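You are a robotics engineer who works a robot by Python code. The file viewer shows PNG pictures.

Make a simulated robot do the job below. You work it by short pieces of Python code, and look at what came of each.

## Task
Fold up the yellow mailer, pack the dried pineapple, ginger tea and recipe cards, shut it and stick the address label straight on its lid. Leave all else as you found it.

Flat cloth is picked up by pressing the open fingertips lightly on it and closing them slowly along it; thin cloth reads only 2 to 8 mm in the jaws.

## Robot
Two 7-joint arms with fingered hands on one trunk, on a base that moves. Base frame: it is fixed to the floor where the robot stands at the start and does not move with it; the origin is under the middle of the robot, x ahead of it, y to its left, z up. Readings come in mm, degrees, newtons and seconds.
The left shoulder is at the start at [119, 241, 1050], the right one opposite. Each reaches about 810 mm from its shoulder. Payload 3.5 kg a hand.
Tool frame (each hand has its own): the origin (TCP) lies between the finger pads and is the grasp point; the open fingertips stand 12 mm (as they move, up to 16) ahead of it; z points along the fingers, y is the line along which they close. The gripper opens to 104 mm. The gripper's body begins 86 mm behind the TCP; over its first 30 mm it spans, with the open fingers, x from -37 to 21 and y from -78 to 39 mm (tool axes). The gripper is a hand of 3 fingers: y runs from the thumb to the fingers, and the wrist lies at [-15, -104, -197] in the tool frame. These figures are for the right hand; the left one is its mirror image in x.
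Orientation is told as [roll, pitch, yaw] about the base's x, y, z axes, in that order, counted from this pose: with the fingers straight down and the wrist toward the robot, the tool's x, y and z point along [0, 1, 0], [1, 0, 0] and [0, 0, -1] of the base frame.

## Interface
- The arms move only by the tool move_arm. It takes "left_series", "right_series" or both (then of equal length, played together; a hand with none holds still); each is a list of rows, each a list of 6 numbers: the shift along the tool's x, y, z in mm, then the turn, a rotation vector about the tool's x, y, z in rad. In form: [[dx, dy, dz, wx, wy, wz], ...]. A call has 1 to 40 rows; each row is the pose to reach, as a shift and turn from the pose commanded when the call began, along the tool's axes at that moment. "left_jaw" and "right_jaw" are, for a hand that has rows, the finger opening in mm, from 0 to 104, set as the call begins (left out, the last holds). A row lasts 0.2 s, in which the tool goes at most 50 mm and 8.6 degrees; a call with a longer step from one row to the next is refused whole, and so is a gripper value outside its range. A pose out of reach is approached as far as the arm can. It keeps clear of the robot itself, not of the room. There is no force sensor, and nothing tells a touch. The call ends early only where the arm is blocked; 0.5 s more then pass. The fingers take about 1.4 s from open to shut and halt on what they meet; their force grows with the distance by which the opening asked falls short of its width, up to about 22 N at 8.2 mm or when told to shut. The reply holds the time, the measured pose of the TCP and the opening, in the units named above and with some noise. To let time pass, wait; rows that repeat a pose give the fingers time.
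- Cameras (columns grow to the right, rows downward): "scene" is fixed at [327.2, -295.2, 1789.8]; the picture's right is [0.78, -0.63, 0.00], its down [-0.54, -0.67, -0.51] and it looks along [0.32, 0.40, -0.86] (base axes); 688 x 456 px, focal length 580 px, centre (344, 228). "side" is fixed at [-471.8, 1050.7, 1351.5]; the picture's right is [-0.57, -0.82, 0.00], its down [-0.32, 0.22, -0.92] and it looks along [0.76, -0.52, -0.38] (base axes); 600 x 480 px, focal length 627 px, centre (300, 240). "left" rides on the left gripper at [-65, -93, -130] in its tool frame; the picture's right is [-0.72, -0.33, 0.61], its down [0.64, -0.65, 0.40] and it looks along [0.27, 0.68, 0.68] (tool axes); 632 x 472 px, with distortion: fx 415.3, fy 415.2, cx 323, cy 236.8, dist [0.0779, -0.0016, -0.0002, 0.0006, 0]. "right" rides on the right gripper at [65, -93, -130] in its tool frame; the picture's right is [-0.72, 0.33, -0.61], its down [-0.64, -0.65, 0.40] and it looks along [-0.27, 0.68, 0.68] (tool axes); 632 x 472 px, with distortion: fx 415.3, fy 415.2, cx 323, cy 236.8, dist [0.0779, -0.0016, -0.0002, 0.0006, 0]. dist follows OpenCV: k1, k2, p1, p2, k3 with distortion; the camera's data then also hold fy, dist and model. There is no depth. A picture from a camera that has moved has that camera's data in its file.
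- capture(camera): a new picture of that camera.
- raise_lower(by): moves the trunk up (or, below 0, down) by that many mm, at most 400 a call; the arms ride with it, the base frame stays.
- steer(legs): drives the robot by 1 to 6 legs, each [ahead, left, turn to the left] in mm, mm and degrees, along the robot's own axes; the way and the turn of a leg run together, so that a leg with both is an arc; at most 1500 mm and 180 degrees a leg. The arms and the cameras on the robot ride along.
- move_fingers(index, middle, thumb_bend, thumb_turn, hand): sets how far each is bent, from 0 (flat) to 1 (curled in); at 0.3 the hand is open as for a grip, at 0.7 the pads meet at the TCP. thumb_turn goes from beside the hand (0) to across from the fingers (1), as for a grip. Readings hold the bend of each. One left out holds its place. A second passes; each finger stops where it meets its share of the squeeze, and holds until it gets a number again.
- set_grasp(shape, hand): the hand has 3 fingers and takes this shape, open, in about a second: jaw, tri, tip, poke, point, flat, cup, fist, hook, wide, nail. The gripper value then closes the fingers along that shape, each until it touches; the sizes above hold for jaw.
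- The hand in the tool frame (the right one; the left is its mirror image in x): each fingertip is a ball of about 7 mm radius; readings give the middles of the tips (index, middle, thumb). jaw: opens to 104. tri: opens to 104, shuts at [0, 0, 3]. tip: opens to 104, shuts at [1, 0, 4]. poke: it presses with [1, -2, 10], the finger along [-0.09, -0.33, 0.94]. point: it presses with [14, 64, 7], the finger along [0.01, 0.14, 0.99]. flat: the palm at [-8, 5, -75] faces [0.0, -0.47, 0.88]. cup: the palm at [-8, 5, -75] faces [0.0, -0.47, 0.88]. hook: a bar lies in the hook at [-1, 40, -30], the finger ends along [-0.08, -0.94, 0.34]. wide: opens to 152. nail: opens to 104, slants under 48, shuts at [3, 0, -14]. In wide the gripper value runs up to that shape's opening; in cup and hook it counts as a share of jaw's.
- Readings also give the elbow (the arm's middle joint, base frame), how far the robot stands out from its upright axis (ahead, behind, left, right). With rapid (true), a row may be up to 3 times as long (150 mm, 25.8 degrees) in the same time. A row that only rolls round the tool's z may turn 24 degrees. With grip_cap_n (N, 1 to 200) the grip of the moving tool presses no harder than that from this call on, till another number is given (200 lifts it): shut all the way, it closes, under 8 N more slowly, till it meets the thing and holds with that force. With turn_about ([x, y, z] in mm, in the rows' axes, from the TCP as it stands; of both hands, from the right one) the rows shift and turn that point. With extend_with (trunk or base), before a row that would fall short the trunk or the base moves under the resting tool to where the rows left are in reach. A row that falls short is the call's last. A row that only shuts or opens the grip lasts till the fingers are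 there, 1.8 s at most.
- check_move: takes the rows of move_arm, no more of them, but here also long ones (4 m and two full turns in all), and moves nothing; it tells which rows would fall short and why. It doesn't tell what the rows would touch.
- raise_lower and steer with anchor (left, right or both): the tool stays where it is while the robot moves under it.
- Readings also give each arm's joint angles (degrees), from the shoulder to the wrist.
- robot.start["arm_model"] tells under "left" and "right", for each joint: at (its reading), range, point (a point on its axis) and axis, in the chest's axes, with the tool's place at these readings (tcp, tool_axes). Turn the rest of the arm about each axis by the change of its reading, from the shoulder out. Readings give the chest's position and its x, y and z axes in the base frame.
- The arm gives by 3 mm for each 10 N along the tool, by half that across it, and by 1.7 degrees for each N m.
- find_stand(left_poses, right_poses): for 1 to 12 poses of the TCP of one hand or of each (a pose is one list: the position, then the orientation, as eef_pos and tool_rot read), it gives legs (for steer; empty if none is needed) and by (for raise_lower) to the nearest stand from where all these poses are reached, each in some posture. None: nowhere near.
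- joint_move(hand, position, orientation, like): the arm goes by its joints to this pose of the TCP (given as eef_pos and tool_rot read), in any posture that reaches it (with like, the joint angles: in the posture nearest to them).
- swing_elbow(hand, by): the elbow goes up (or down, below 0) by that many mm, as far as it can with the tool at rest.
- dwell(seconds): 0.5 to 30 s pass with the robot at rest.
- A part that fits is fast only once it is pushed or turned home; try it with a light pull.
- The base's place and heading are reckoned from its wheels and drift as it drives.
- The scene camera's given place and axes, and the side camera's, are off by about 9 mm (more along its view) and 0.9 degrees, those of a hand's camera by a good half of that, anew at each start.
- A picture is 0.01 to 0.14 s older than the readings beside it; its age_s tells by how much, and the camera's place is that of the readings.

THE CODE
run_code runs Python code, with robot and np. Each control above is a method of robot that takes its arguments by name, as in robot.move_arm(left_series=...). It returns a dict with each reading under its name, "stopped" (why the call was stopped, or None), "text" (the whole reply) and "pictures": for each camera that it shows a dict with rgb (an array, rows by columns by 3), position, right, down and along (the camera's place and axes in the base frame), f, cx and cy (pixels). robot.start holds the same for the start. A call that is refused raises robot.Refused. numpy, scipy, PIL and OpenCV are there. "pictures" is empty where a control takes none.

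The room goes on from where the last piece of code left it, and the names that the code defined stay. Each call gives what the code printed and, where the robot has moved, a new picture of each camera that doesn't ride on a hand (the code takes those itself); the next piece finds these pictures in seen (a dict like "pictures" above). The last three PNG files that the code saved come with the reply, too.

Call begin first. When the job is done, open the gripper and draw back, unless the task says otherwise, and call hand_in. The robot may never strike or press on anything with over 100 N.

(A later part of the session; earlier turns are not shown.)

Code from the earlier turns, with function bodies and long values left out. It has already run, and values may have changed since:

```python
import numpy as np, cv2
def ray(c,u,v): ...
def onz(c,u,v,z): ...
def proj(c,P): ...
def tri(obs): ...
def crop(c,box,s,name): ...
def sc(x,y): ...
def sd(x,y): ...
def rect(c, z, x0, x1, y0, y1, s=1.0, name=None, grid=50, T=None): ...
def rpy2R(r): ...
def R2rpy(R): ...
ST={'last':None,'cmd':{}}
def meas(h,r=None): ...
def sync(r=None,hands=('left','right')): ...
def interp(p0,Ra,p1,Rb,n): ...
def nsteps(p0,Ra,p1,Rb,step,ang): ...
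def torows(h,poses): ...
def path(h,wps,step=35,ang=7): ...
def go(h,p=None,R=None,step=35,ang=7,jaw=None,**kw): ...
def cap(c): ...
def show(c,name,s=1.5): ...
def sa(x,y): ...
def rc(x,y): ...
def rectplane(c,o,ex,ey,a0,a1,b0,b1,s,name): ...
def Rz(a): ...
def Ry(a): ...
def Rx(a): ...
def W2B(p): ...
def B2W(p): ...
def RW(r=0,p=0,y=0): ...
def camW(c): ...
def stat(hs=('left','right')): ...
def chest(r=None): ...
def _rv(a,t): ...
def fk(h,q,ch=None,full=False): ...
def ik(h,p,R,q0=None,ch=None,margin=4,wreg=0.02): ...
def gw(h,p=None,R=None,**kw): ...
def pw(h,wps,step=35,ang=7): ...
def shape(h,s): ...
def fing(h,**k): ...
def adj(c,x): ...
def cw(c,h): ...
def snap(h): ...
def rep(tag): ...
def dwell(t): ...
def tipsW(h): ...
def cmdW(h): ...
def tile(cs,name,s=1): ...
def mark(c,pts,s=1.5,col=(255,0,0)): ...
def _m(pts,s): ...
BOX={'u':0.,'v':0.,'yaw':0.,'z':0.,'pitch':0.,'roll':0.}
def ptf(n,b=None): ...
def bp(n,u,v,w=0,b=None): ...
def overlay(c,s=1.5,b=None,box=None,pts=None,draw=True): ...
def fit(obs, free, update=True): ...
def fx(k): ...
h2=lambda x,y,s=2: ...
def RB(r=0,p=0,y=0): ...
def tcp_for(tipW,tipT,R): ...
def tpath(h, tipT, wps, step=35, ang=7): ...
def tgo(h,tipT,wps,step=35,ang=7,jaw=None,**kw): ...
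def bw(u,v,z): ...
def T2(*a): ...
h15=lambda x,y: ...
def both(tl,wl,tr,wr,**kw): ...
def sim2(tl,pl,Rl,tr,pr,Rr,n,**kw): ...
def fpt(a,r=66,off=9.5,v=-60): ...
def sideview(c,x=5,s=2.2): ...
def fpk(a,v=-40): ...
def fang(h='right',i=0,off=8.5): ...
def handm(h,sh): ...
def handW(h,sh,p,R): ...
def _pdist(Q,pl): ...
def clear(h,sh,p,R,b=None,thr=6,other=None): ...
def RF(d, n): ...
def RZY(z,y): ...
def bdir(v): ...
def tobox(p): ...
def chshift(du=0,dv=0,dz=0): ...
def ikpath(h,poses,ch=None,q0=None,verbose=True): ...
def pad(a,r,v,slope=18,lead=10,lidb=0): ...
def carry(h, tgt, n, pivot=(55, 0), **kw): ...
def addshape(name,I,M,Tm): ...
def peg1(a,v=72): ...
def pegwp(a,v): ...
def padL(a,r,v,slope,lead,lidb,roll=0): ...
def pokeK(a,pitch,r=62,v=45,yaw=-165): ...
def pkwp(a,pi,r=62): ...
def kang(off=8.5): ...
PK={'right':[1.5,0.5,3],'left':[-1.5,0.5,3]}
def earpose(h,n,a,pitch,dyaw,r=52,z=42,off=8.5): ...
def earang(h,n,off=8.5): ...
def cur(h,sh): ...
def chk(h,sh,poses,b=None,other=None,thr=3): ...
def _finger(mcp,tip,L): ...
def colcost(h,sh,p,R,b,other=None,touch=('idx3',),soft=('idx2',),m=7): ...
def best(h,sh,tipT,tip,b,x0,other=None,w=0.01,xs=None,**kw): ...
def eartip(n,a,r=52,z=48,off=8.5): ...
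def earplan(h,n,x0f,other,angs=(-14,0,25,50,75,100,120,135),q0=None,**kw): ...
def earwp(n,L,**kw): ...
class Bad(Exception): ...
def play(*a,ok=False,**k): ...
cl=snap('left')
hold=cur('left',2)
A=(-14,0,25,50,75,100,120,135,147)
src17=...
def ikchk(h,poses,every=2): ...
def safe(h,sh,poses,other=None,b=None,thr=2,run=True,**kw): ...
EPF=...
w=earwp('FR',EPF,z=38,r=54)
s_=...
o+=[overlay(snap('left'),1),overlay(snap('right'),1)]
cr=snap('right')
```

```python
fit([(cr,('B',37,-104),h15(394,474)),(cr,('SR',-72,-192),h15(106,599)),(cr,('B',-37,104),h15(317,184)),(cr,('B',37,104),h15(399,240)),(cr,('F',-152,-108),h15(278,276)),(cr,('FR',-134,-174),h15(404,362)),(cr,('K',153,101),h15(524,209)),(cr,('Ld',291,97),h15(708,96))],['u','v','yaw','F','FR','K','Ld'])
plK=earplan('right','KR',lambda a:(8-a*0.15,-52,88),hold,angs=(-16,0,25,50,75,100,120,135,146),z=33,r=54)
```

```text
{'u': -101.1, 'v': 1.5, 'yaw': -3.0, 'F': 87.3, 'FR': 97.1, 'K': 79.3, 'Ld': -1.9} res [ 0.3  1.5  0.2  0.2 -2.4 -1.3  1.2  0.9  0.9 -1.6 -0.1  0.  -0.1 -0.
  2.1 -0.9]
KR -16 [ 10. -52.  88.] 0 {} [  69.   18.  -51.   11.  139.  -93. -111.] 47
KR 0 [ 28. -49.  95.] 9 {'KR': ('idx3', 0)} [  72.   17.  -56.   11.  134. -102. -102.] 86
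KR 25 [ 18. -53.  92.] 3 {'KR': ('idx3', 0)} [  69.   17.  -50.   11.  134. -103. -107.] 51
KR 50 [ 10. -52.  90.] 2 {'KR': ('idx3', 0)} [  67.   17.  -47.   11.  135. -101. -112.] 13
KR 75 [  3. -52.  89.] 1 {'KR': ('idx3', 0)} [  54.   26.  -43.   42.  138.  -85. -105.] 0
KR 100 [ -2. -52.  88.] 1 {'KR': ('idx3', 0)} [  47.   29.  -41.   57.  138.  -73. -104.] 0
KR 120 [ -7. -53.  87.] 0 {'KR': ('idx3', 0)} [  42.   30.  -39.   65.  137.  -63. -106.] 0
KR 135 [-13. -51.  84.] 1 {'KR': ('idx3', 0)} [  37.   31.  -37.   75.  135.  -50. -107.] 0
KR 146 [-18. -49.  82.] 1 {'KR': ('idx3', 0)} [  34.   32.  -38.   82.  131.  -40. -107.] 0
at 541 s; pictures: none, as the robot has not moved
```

```python
tgo('right',PK['right'],[(bw(-30,-260,900),None)])
gw('left',cmdW('left')+[0,0,3])
carry('left',(-170,5,-3),10,pivot=(0,0));stat(['left'])
gw('left',cmdW('left')+[0,0,-3]);hold=cur('left',2)
tgo('right',PK['right'],[(bw(-20,-220,900),RB(0,-15,70))])
cr=snap('right');overlay(cr,1.5).save('b.png');stat()
```

```text
left W [-240.2   62.2  817.1] rpy [ 0.2  0.1 -1.7] err [-0.5  0.4 -0.9] w 0.0 tips [-236.    56.4  812.9] [-234.3   73.   812.9] [-247.5   61.4  813.9] q [  57.   24.  -81.  135.   14. -112.   87.] elb [-310.  349.  938.]
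left W [-241.8   61.5  816. ] rpy [ 0.3  0.1 -1.7] err [-2.1 -0.3  1. ] w 0.0 tips [-237.6   55.7  811.8] [-235.9   72.3  811.8] [-249.2   60.7  812.8] q [  57.   24.  -81.  135.   14. -111.   86.] elb [-310.  347.  942.]
right W [-201.5 -215.8  903.1] rpy [ -0.2 -14.8  67.3] err [-0.9 -0.4  0.3] w 0.0 tips [-202.4 -213.9  899.4] [-199.8 -232.9  948.5] [-212.2 -226.4  942.2] q [ 52.  80. -51. 124. 110. -42. -42.] elb [-478. -519. 1090.]
at 547 s; pictures: scene, side, b.png
```

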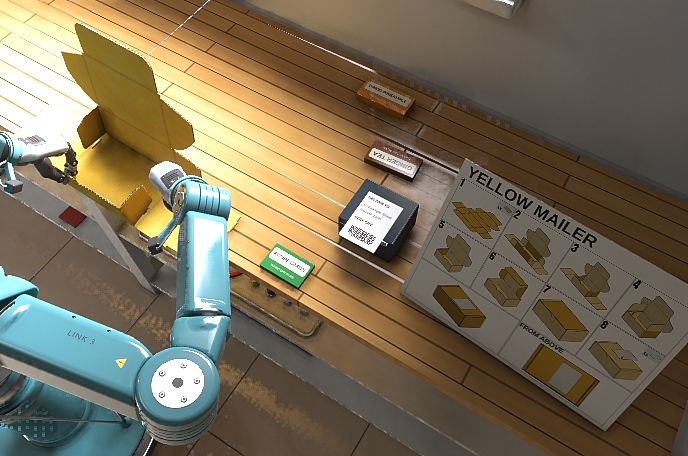

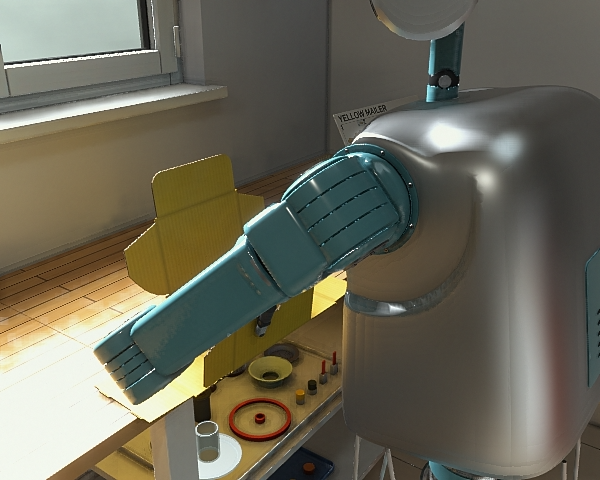

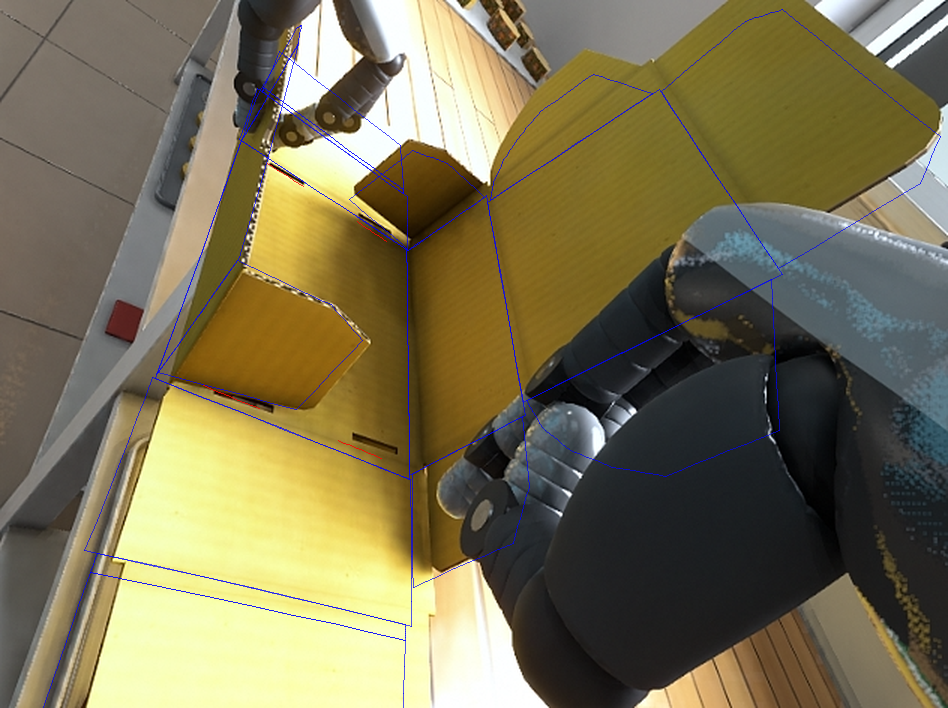

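```python
gw('left',cmdW('left')+[0,0,3]);gw('left',jaw=36);gw('left',cmdW('left')+[15,0,80],step=15)
BOX.update(u=-165,yaw=-1)
s_=pw('left',[(bw(15,35,890),RB(0,0,-75)),(bw(15,35,785),None,20)]);gw('left',jaw=80);safe('left',80,s_)
gw('left',bw(15,35,770.5),step=4);stat(['left'])
cr=snap('right');overlay(cr,1.5).save('b.png')
```

```text
left W [-148.6   39.4  774.2] rpy [  0.   -0.3 -76. ] err [ 0.8 -0.3  3.7] w 80.3 tips [-142.1   -7.2  770.7] [-126.7   -3.3  771.3] [-160.2   85.2  771.6] q [ 74.  34. -86. 102.  71. -46.  -9.] elb [-280.  390. 1016.]
at 556 s; pictures: scene, side, b.png
```

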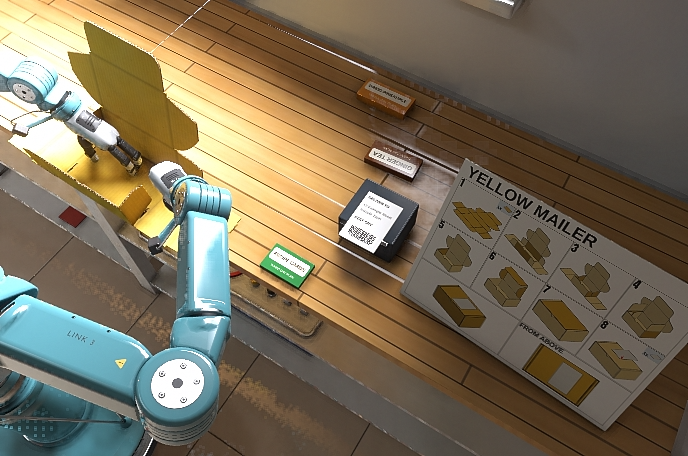

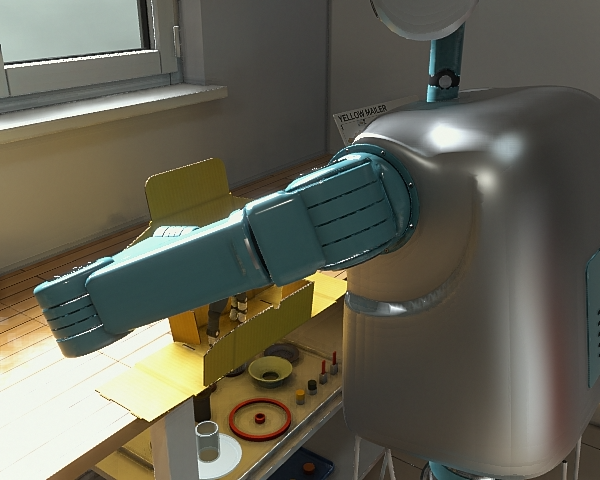

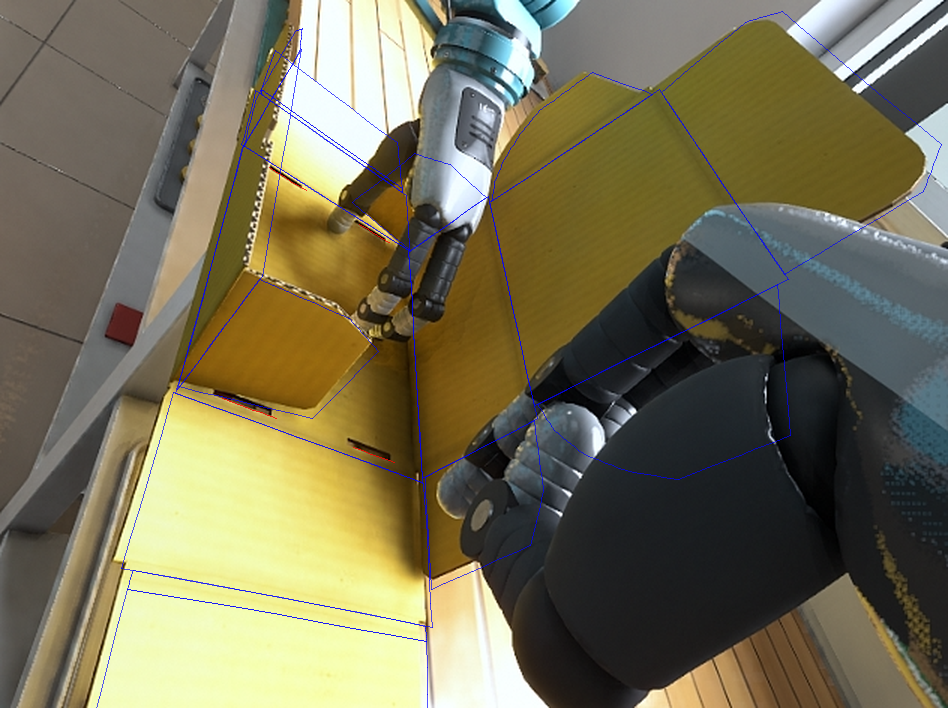

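```python
fit([(cr,('B',37,-104),h15(369,448)),(cr,('SR',-72,-192),h15(114,562)),(cr,('B',-37,104),h15(288,177)),(cr,('B',-37,-104),h15(243,403)),(cr,('F',-152,-108),h15(246,268)),(cr,('FR',-134,-174),h15(369,341)),(cr,('K',153,101),h15(493,200)),(cr,('Ld',291,97),h15(652,88))],['u','v','yaw','F','FR','K','Ld'])
hold=cur('left',80)
EPK=[(-16,(14,-52,90)),(0,(20,-52,92)),(25,(16,-53,92)),(50,(10,-52,90)),(75,(3,-52,89)),(100,(-2,-52,88)),(120,(-7,-53,87)),(135,(-13,-51,84)),(144,(-17,-49,82))]
w=earwp('KR',EPK,z=33,r=54)
for (a,x),(t,R,_) in zip(EPK,w):
    b=dict(BOX);b['KR']=max(a,0);print(a,clear('right','poke',tcp_for(t,PK['right'],R),R,b,2,hold))
s_=tpath('right',PK['right'],[(bw(20,-230,860),RB(5,-40,85)),(bw(100,-215,810),w[0][1]),(w[0][0],None,12)])
safe('right','poke',s_,hold);stat(['right'])
print(ikchk('right',tpath('right',PK['right'],w[1:])))
overlay(snap('right'),1.5,pts=tipsW('right')).save('b.png')
```

```text
{'u': -168.2, 'v': 6.9, 'yaw': -1.0, 'F': 85.1, 'FR': 97.0, 'K': 75.3, 'Ld': 4.8} res [ 0.6  1.8 -0.8 -0.3 -2.5 -1.   0.8  0.3  0.5 -1.6  1.7 -0.2 -1.1  1.3
  2.8 -1.5]
-16 {}
0 {'KR': ('idx2', -2)}
25 {'KR': ('idx2', -1)}
50 {'KR': ('idx3', 0)}
75 {'KR': ('idx3', 0)}
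100 {'KR': ('idx3', 0)}
120 {'KR': ('idx3', 0)}
135 {'KR': ('idx3', 0)}
144 {'KR': ('idx3', 0)}
  6 {'printer': -4}
  7 {'printer': -17}
  8 {'printer': -7}
  9 {'printer': 2}
  10 {'printer': 12}
  11 {'printer': 21}
  IK right 8 30 [  68.   22.  -52.   11.  138. -107. -110.]
  IK right 10 29 [  68.   20.  -52.   11.  137. -105. -110.]
  IK right 12 29 [  67.   18.  -51.   11.  136. -103. -111.]
  IK right 13 29 [  67.   17.  -50.   11.  135. -102. -111.]
Traceback (most recent call last):
  File "code80", line 9, in <module>
    safe('right','poke',s_,hold);stat(['right'])
    ~~~~^^^^^^^^^^^^^^^^^^^^^^^^
Bad: ik
at 556 s; pictures: none, as the robot has not moved
```

```python
gw('left',bw(15,35,785),step=6)
r=robot.raise_lower(by=-70,anchor='both');sync(r);print(B2W(r['chest position']),r['stopped'])
gw('left',bw(15,35,785),RB(0,0,-75));gw('left',bw(15,35,770.5),step=4);stat();hold=cur('left',80)
EPK[0]=(-12,(14,-48,88));EPK[1]=(0,(20,-48,90))
w=earwp('KR',EPK,z=33,r=54)
s_=tpath('right',PK['right'],[(bw(20,-215,850),RB(5,-25,80)),(bw(70,-198,810),RB(10,-35,82)),(bw(102,-192,800),RB(14,-38,85)),(w[0][0],w[0][1],12)])
safe('right','poke',s_,hold);stat(['right'])
print(ikchk('right',tpath('right',PK['right'],w[1:])))
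overlay(snap('right'),1.5,pts=tipsW('right')).save('b.png')
```

```text
[-517.    13.5 1069.3] None
left W [-154.4   41.9  774.1] rpy [  0.1  -0.4 -76. ] err [-1.8  0.3  3.6] w 78.1 tips [-148.    -4.8  770.7] [-132.1   -0.8  771.7] [-165.5   88.9  770.5] q [ 83.  38. -82. 115.  71. -54.   1.] elb [-257.  413.  972.]
right W [-200.7 -216.   902.8] rpy [ -0.1 -14.9  67.3] err [-0.5  0.2  0.6] w 0.0 tips [-201.6 -214.1  899.1] [-199.  -233.2  948.1] [-211.4 -226.6  941.9] q [ 64.  87. -47. 131. 116. -47. -35.] elb [-469. -527. 1057.]
right W [ -70.2 -156.   791.9] rpy [ 13.4 -47.9  87.1] err [0.4 0.2 1.9] w 0.0 tips [ -72.5 -153.1  789.9] [ -52.9 -192.   819.5] [ -67.8 -189.3  817.3] q [ 65.  33. -49.  50. 141. -90. -91.] elb [-293. -379.  904.]
0.007024970069095027
at 563 s; pictures: scene, side, b.png
```

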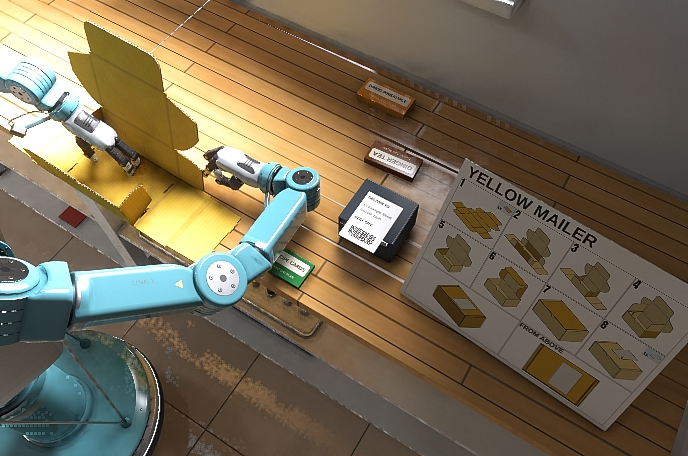

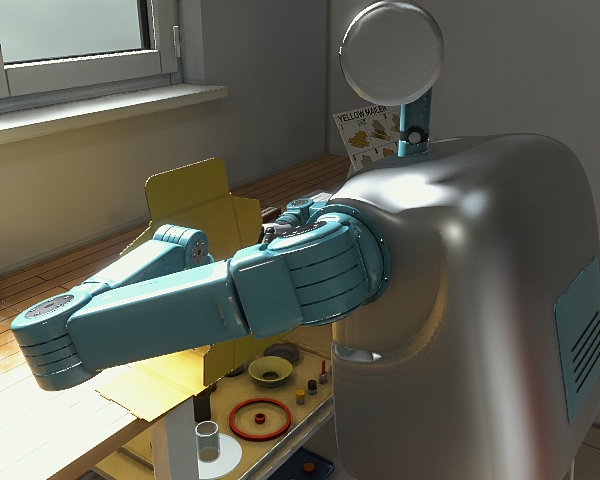

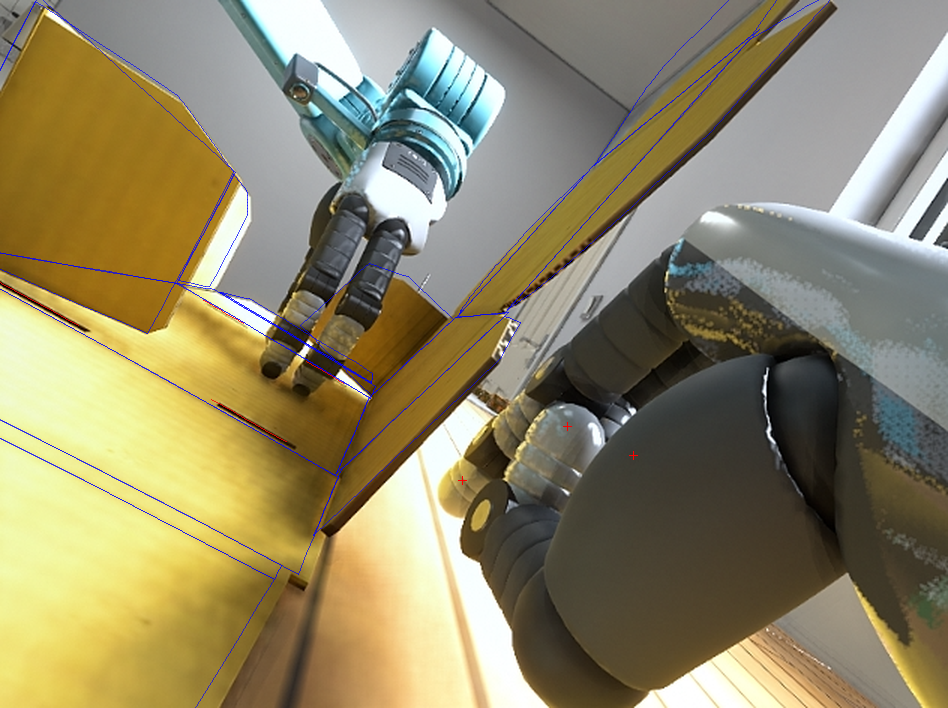

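```python
tgo('right',PK['right'],w[1:3]);o=[overlay(snap('right'),1)]
BOX['K']=85;w=earwp('KR',EPK,z=33,r=54)
tgo('right',PK['right'],w[3:6]);stat();print(earang('right','KR'))
BOX['KR']=100;o+=[overlay(snap('right'),1)]
BOX['K']=80;w=earwp('KR',EPK,z=33,r=54)
tgo('right',PK['right'],w[6:]);stat();print(earang('right','KR'))
BOX['KR']=144;o+=[overlay(snap('left'),1),overlay(snap('right'),1)];tile(o,'a.png')
tgo('right',PK['right'],w[-2:3:-1]+[(bw(15,-170,815),None,15),(bw(-20,-210,880),RB(0,-15,70),20)])
BOX['KR']=95;cr=snap('right');overlay(cr,1.5).save('b.png')
```

```text
left W [-152.1   40.8  774.1] rpy [  0.1  -0.4 -76. ] err [ 0.6 -0.8  3.6] w 79.4 tips [-146.8   -4.9  770.5] [-130.1   -0.7  770.8] [-163.4   85.1  770.6] q [ 83.  38. -82. 116.  71. -54.   1.] elb [-254.  410.  972.]
right W [-149.3 -103.5  801.6] rpy [ -2.  -51.8  86.7] err [ 0.1 -0.2  0.8] w 0.0 tips [-153.8 -108.5  796.5] [-144.9 -143.3  828.9] [-158.4 -137.5  824.4] q [ 36.  47. -36.  98. 139. -57. -92.] elb [-406. -438.  863.]
91.48970680377644
left W [-152.1   40.9  774.1] rpy [  0.1  -0.4 -76. ] err [ 0.5 -0.7  3.6] w 79.8 tips [-146.9   -4.8  770.5] [-130.1   -0.6  770.8] [-163.5   85.3  770.6] q [ 83.  38. -82. 116.  71. -54.   1.] elb [-253.  413.  971.]
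right W [-130.5  -67.6  803.9] rpy [-17.3 -48.8  80.9] err [ 0.1 -1.6  1.2] w 0.0 tips [-135.8  -73.2  796.5] [-142.7 -104.2  833.3] [-152.9  -95.1  826.3] q [ 31.  48. -39. 114. 126. -26. -91.] elb [-431. -442.  863.]
137.93913467127746
at 574 s; pictures: scene, side, a.png, b.png
```

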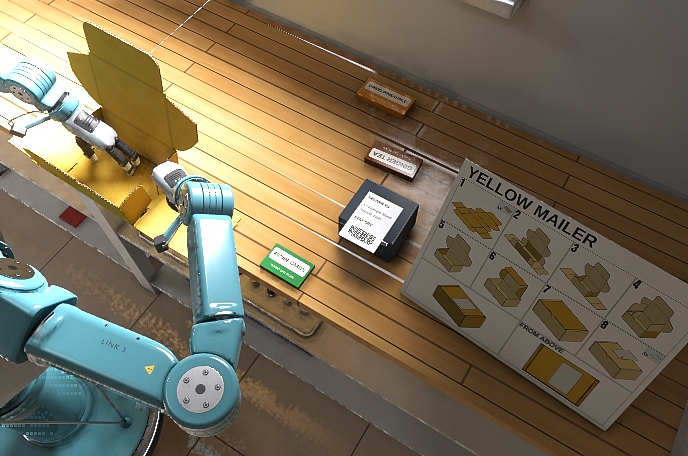

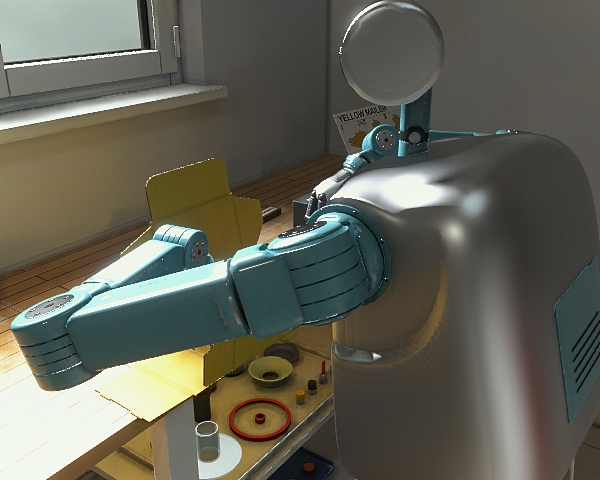

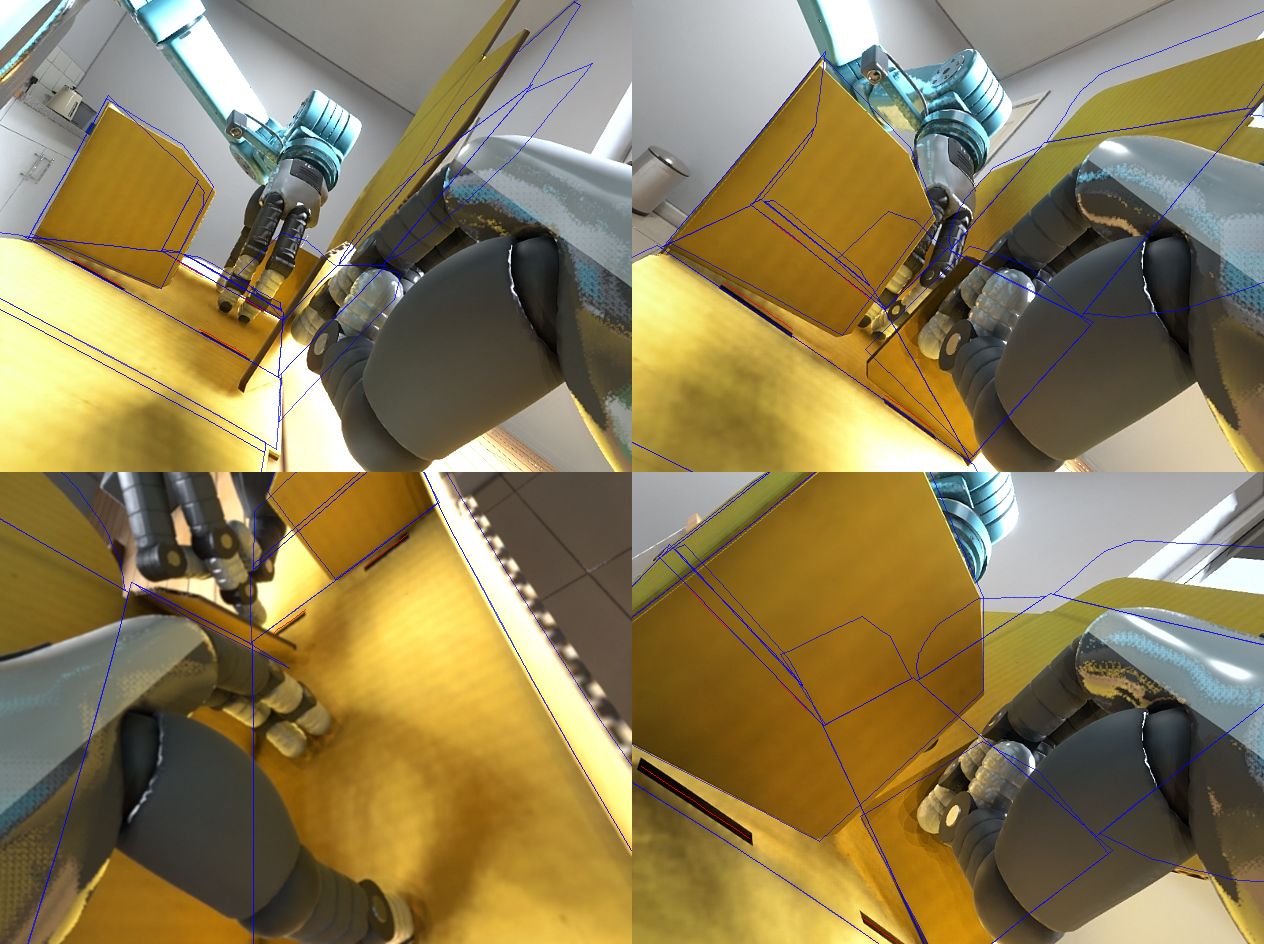

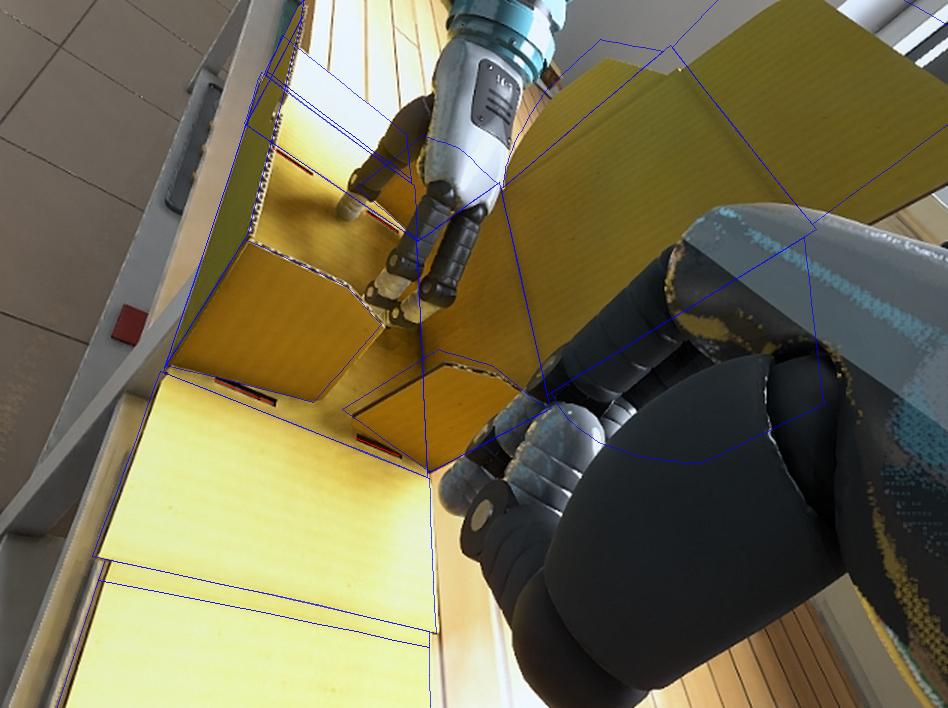

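```python
BOX.update(K=76,KR=88,Ld=2)
Rn=RB(18,-48,92)
s_=tpath('right',PK['right'],[(bw(20,-215,850),RB(5,-25,80)),(bw(70,-190,810),RB(10,-35,82)),(bw(106,-170,805),RB(14,-42,86)),(bw(108,-97,803),Rn,15)])
safe('right','poke',s_,hold);stat(['right'])
s_=tpath('right',PK['right'],[(bw(79,-97,805),None,4)]);print(ikchk('right',s_));play(right=s_);stat(['right']);print(tobox(tipsW('right')[0]))
BOX['K']=90;o=[overlay(snap('right'),1),overlay(snap('left'),1)]
tgo('right',PK['right'],[(bw(106,-97,803),None,6)]);dwell(1)
cr=snap('right');o+=[overlay(cr,1),overlay(snap('left'),1)];tile(o,'a.png')
```

```text
right W [-58.6 -93.9 804.1] rpy [ 17.7 -48.1  91.1] err [ 0.9  0.2 -0.1] w 0.0 tips [-60.9 -91.4 803. ] [ -35.5 -127.4  830.5] [ -50.8 -126.7  829.1] q [ 72.  19. -47.  36. 133. -98. -88.] elb [-250. -308.  917.]
0.003306863659534609
right W [-88.3 -94.8 806.9] rpy [ 17.7 -48.   91. ] err [ 0.2 -1.2  0.7] w 0.0 tips [-90.6 -92.2 805.8] [ -65.3 -128.3  833.4] [ -80.6 -127.5  831.9] q [ 64.  26. -45.  55. 134. -91. -82.] elb [-281. -346.  890.]
[ 79.4 -97.7  44.1]
at 581 s; pictures: scene, side, a.png
```

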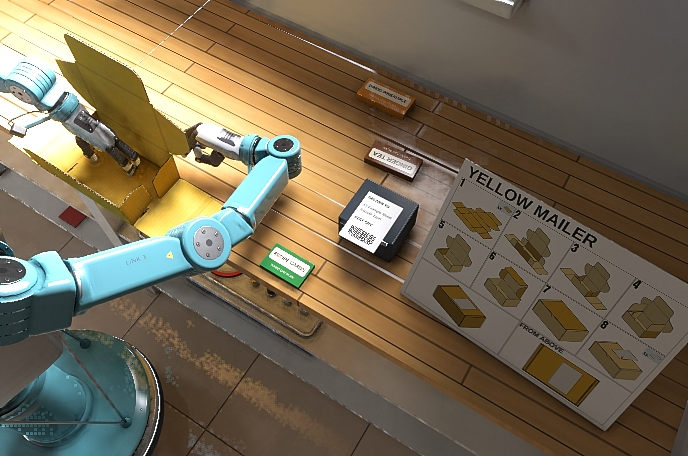

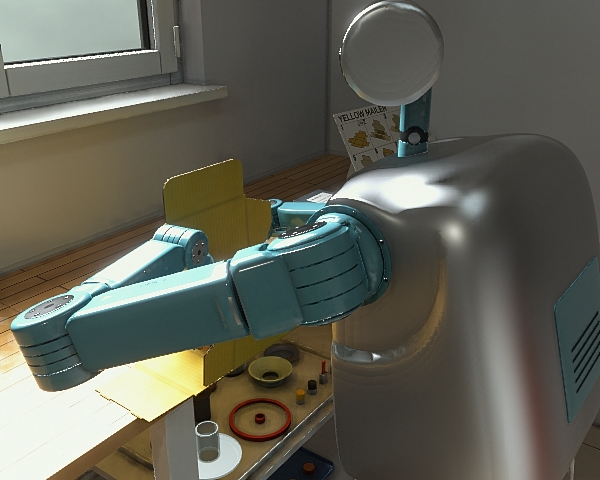

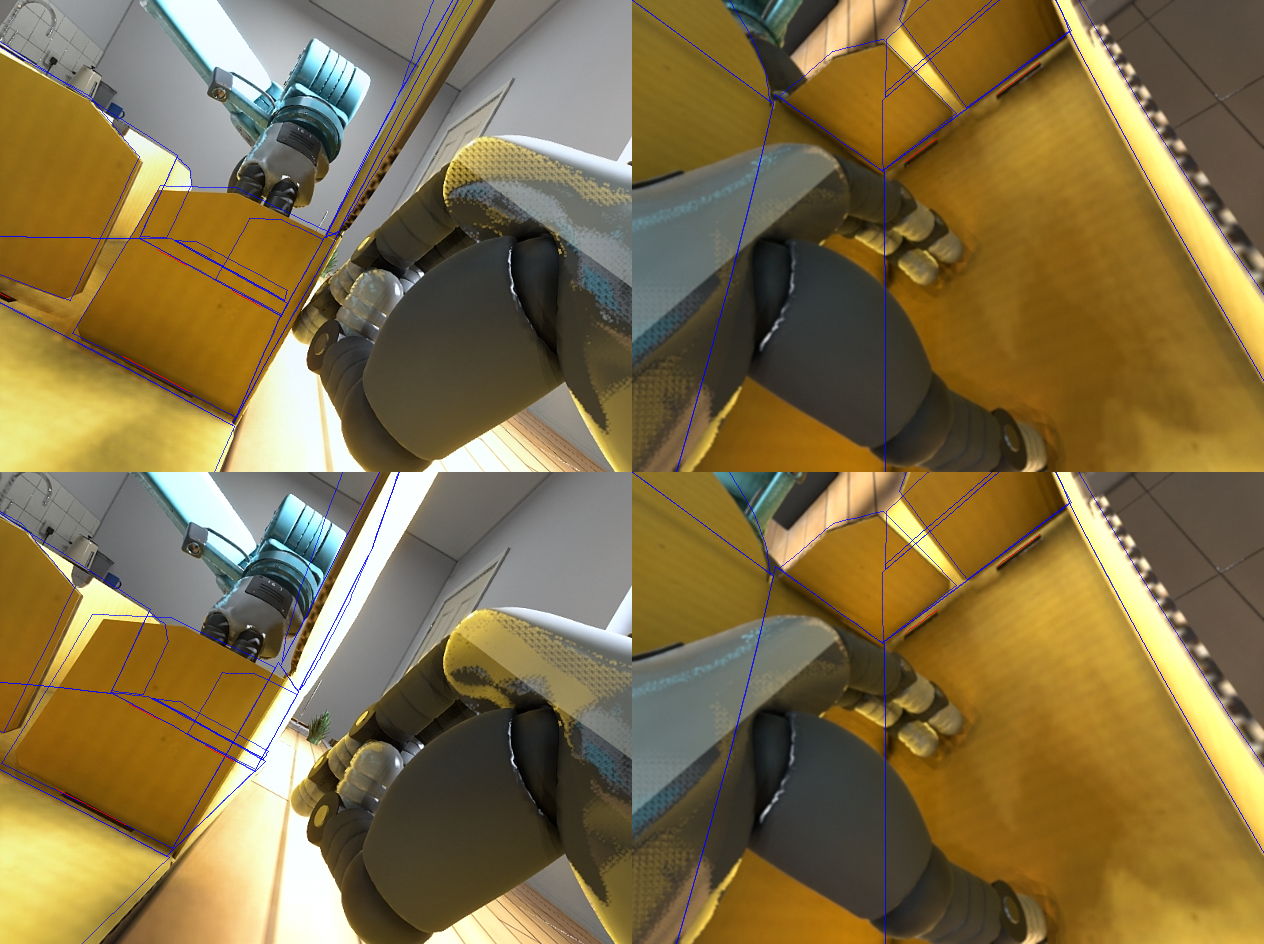

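```python
BOX.update(K=89.5,Ld=2)
tgo('right',PK['right'],[(bw(106,-175,805),RB(14,-42,86),15),(bw(70,-200,820),RB(10,-35,82)),(bw(0,-215,900),RB(0,0,75))])
gw('left',cmdW('left')+[0,0,12],step=4)
play(left=pw('left',[(bw(5,35,880),None,20),(bw(-10,230,900),RB(0,0,-75))]));gw('left',jaw=104)
shape('right','jaw');shape('left','poke');dwell(2.5);print(ST['last']['left_fingertips'])
gw('right',jaw=76)
safe('right',76,pw('right',[(bw(15,-30,890),RB(0,0,75)),(bw(15,-30,785),None,20)]));gw('right',bw(15,-30,770.5),step=4);hold=cur('right',76);stat()
cl=snap('left');cr=snap('right');tile([overlay(cl,1),overlay(cr,1)],'a.png')
```

```text
[[-3.3, -6.0, 0.5], [8.5, -4.2, -47.7], [-15.6, 3.2, -34.8]]
left W [-173.9  236.5  899.6] rpy [ -0.1  -0.1 -76. ] err [ 0.3 -0.5 -0.4] w 0.0 tips [-175.6  235.1  896.9] [-166.6  242.7  947.3] [-180.9  237.4  940.1] q [ 88.  74. -64. 124. 108. -68. -28.] elb [-382.  536. 1040.]
right W [-152.9  -23.9  773.9] rpy [-0.2 -0.2 73.8] err [ 0.8 -0.5  3.4] w 76.1 tips [-146.    21.2  770. ] [-129.6   16.7  770.9] [-166.3  -69.1  770.7] q [ 72.  34. -68. 115.  67. -64.  -3.] elb [-278. -382.  926.]
at 604 s; pictures: scene, side, a.png
```

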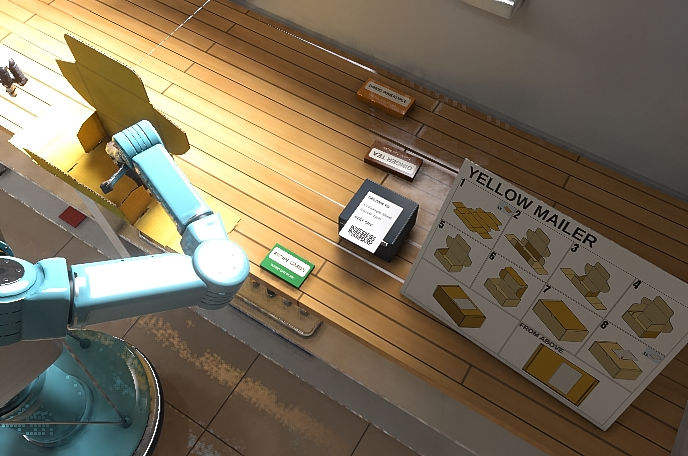

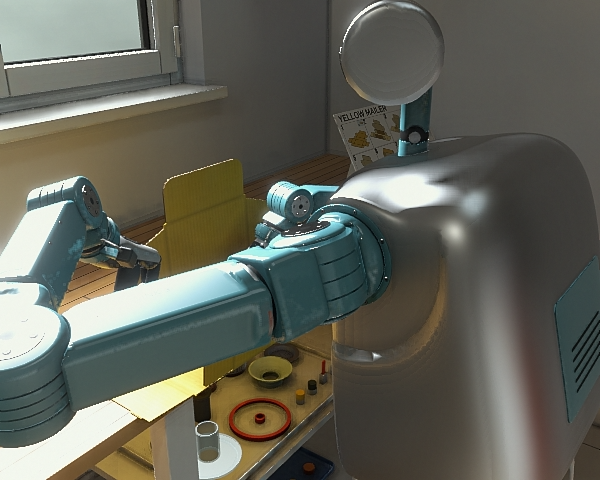

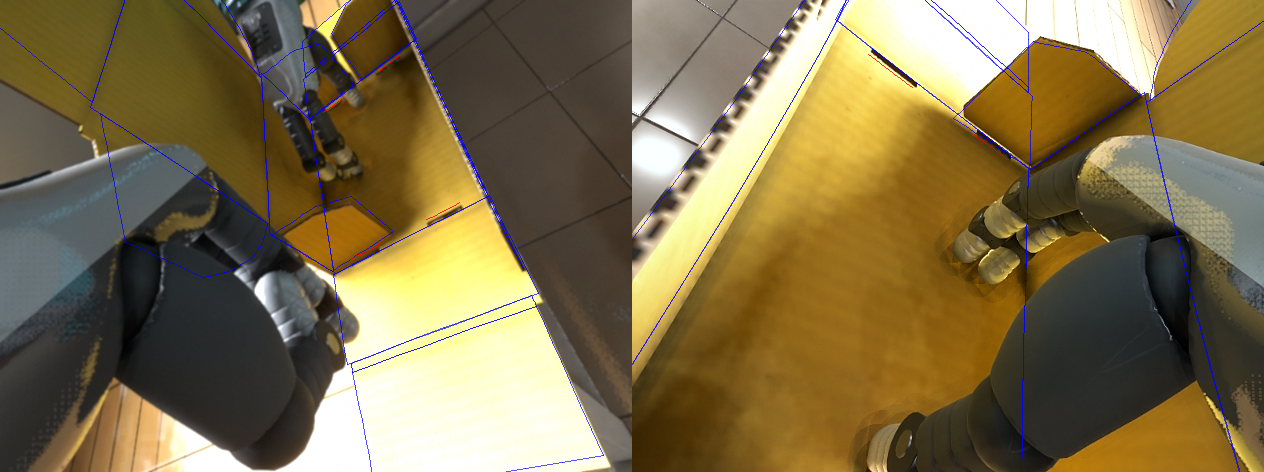

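```python
shape('left','jaw');dwell(2.5);shape('left','poke');dwell(2.5);print(ST['last']['left_fingertips'])
fit([(cl,('B',-37,104),(445,216)),(cl,('IL',-65,277.5),(610,467)),(cl,('SL',-72,192),(543,302)),(cr,('B',-37,104),(262,68)),(cr,('K',153,101),(519,98)),(cl,('Ld',291,97),(81,126))],['u','v','yaw','K','Ld'])
EPL=[(a,(-x[0],x[1],-x[2])) for a,x in EPF];EPL[0]=(-16,(10,-42,-72));EPL[1]=(0,(16,-46,-70));EPL[2]=(25,(13,-46,-68))
w=earwp('FL',EPL,z=35,r=54)
s_=tpath('left',PK['left'],[(bw(-60,230,870),RB(0,-15,-78)),(bw(-100,205,820),w[0][1]),(bw(-100,170,800),None,20),(w[0][0],None,12)])
safe('left','poke',s_,hold)
s_=tpath('left',PK['left'],w[1:]);print(ikchk('left',s_))
tgo('left',PK['left'],w[1:6]);print(earang('left','FL'))
BOX['FL']=100;o=[overlay(snap('left'),1),overlay(snap('right'),1)]
tgo('left',PK['left'],w[6:]);stat();print(earang('left','FL'))
BOX['FL']=146;o+=[overlay(snap('left'),1),overlay(snap('right'),1)];tile(o,'a.png')
tgo('left',PK['left'],w[-2:3:-1]+[(bw(-30,170,820),None,15),(bw(-20,220,890),RB(0,-10,-75),20)])
BOX['FL']=95;cl=snap('left');overlay(cl,1.5).save('b.png')
```

```text
[[-2.3, -0.2, 3.1], [9.6, -4.0, -47.1], [-6.1, -3.8, -41.0]]
{'u': -167.1, 'v': 12.3, 'yaw': -0.7, 'K': 86.4, 'Ld': 2.5} res [-0.6  1.   1.   0.6 -1.2 -1.1  0.  -1.1  0.3  0.1 -3.  -2.7]
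  IK left 8 8 [ 122.  108. -145.  138.  162.  -26. -121.]
  IK left 10 23 [ 120.  103. -145.  141.  162.  -18. -121.]
  IK left 12 31 [ 119.  100. -145.  142.  162.  -14. -120.]
Traceback (most recent call last):
  File "code85", line 7, in <module>
    safe('left','poke',s_,hold)
    ~~~~^^^^^^^^^^^^^^^^^^^^^^^
Bad: ik
at 612 s; pictures: scene, side
```

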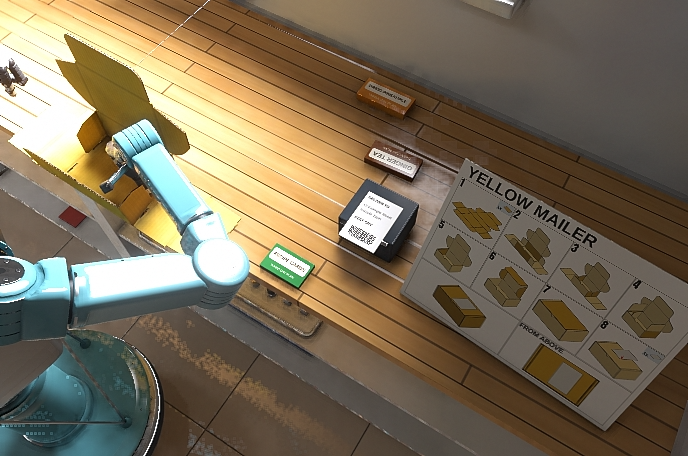

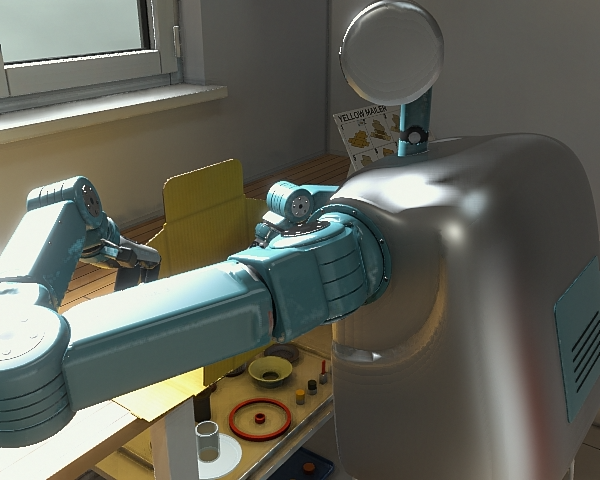

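```python
gw('right',bw(15,-30,783),step=6)
r=robot.raise_lower(by=110,anchor='both');sync(r);print(B2W(r['chest position']),r['stopped'])
gw('right',bw(15,-30,783),RB(0,0,75));gw('right',bw(15,-30,770.5),step=4);hold=cur('right',76);stat()
s_=tpath('left',PK['left'],[(bw(-60,230,870),RB(0,-15,-78)),(bw(-100,205,820),w[0][1]),(bw(-100,170,800),None,20),(w[0][0],None,12)]+w[1:]);print(len(s_))
r=robot.check_move(left_series=torows('left',s_[:40]));print(r.keys());print(r['text'])
```

```text
[-558.4   13.2 1174.2] None
left W [-174.   238.3  899.6] rpy [ -0.1   0.  -76. ] err [0.  0.  0.3] w 0.0 tips [-176.3  238.   896.5] [-165.6  244.5  946.7] [-180.8  240.5  940.6] q [ 76.  68. -77. 113. 101. -54. -39.] elb [-396.  523. 1124.]
right W [-151.1  -16.1  774.1] rpy [-0.1 -0.3 74.5] err [1.4 1.8 3.6] w 73.7 tips [-144.8   28.6  770.6] [-129.    24.5  771.8] [-164.2  -60.2  771.2] q [ 60.  28. -75.  93.  67. -51. -19.] elb [-325. -349. 1004.]
34
dict_keys(['stopped', 'text', 'every row is in reach', 'left fingertips at the last pose, as now bent (base frame)', 'pictures'])
every row is in reach
left fingertips at the last pose, as now bent (base frame): [[350.0, 618.0, 800.0], [361.0, 658.0, 830.0], [346.0, 651.0, 829.0]]
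at 617 s; pictures: scene, side
```

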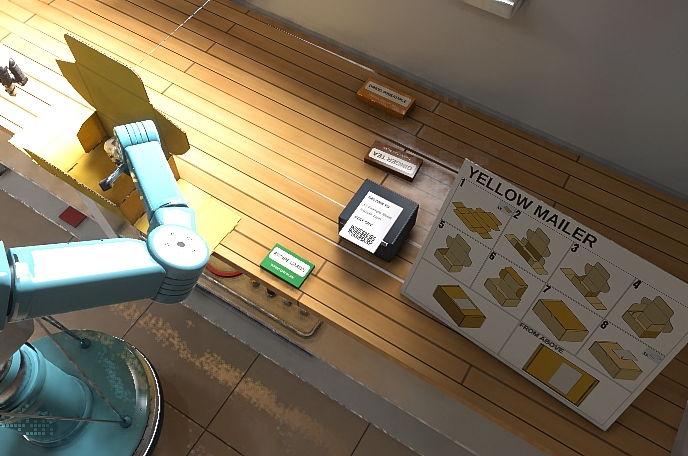

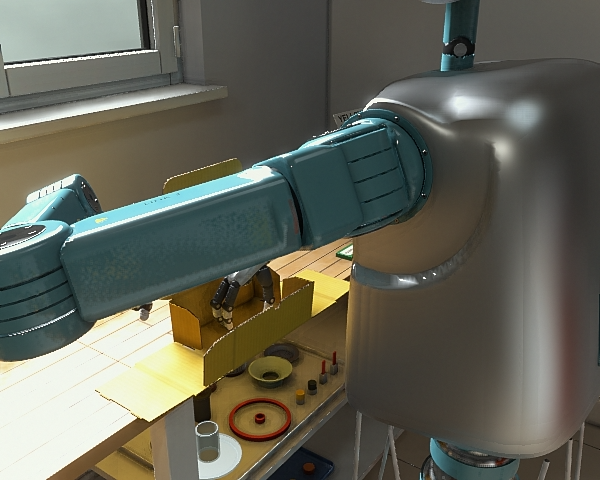

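```python
src18='''
def ikchk(h,poses,every=1):
    n=len(poses);idx=sorted(set(np.linspace(0,n-1,min(n,40)).round().astype(int)))
    r=robot.check_move(**{h+'_series':torows(h,[poses[i] for i in idx])})
    if 'every row is in reach' in r['text']: return 0
    print(r['text'][:600]);return 99
'''
exec(src18);open('lib.py','a').write(src18)
s_=tpath('left',PK['left'],[(bw(-60,230,870),RB(0,-15,-78)),(bw(-100,205,820),w[0][1]),(bw(-100,170,800),None,20),(w[0][0],None,12)])
BOX['FL']=0;safe('left','poke',s_,hold)
tgo('left',PK['left'],w[1:6]);print(earang('left','FL'))
BOX['FL']=100;o=[overlay(snap('left'),1),overlay(snap('right'),1)]
tgo('left',PK['left'],w[6:]);stat();print(earang('left','FL'))
BOX['FL']=146;o+=[overlay(snap('left'),1),overlay(snap('right'),1)];tile(o,'a.png')
tgo('left',PK['left'],w[-2:3:-1]+[(bw(-30,170,820),None,15),(bw(-20,220,890),RB(0,-10,-75),20)])
BOX['FL']=95;cl=snap('left');overlay(cl,1.5).save('b.png')
```

```text
101.4511687196847
left W [-200.3   84.6  803.3] rpy [ -9.8 -45.9 -96. ] err [0.6 1.8 2. ] w 0.0 tips [-203.3   86.3  800. ] [-179.3  117.5  831.6] [-196.1  116.7  830.1] q [ 40.  31. -49.  68. 132. -76. -97.] elb [-376.  385.  955.]
right W [-151.   -15.9  774.6] rpy [-0.1 -0.5 74.3] err [1.5 2.  4.1] w 75.2 tips [-144.6   28.8  771.3] [-128.    24.2  771.5] [-164.3  -60.   771.5] q [ 60.  28. -75.  93.  67. -50. -19.] elb [-323. -350. 1003.]
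145.61668941542354
at 630 s; pictures: scene, side, a.png, b.png
```

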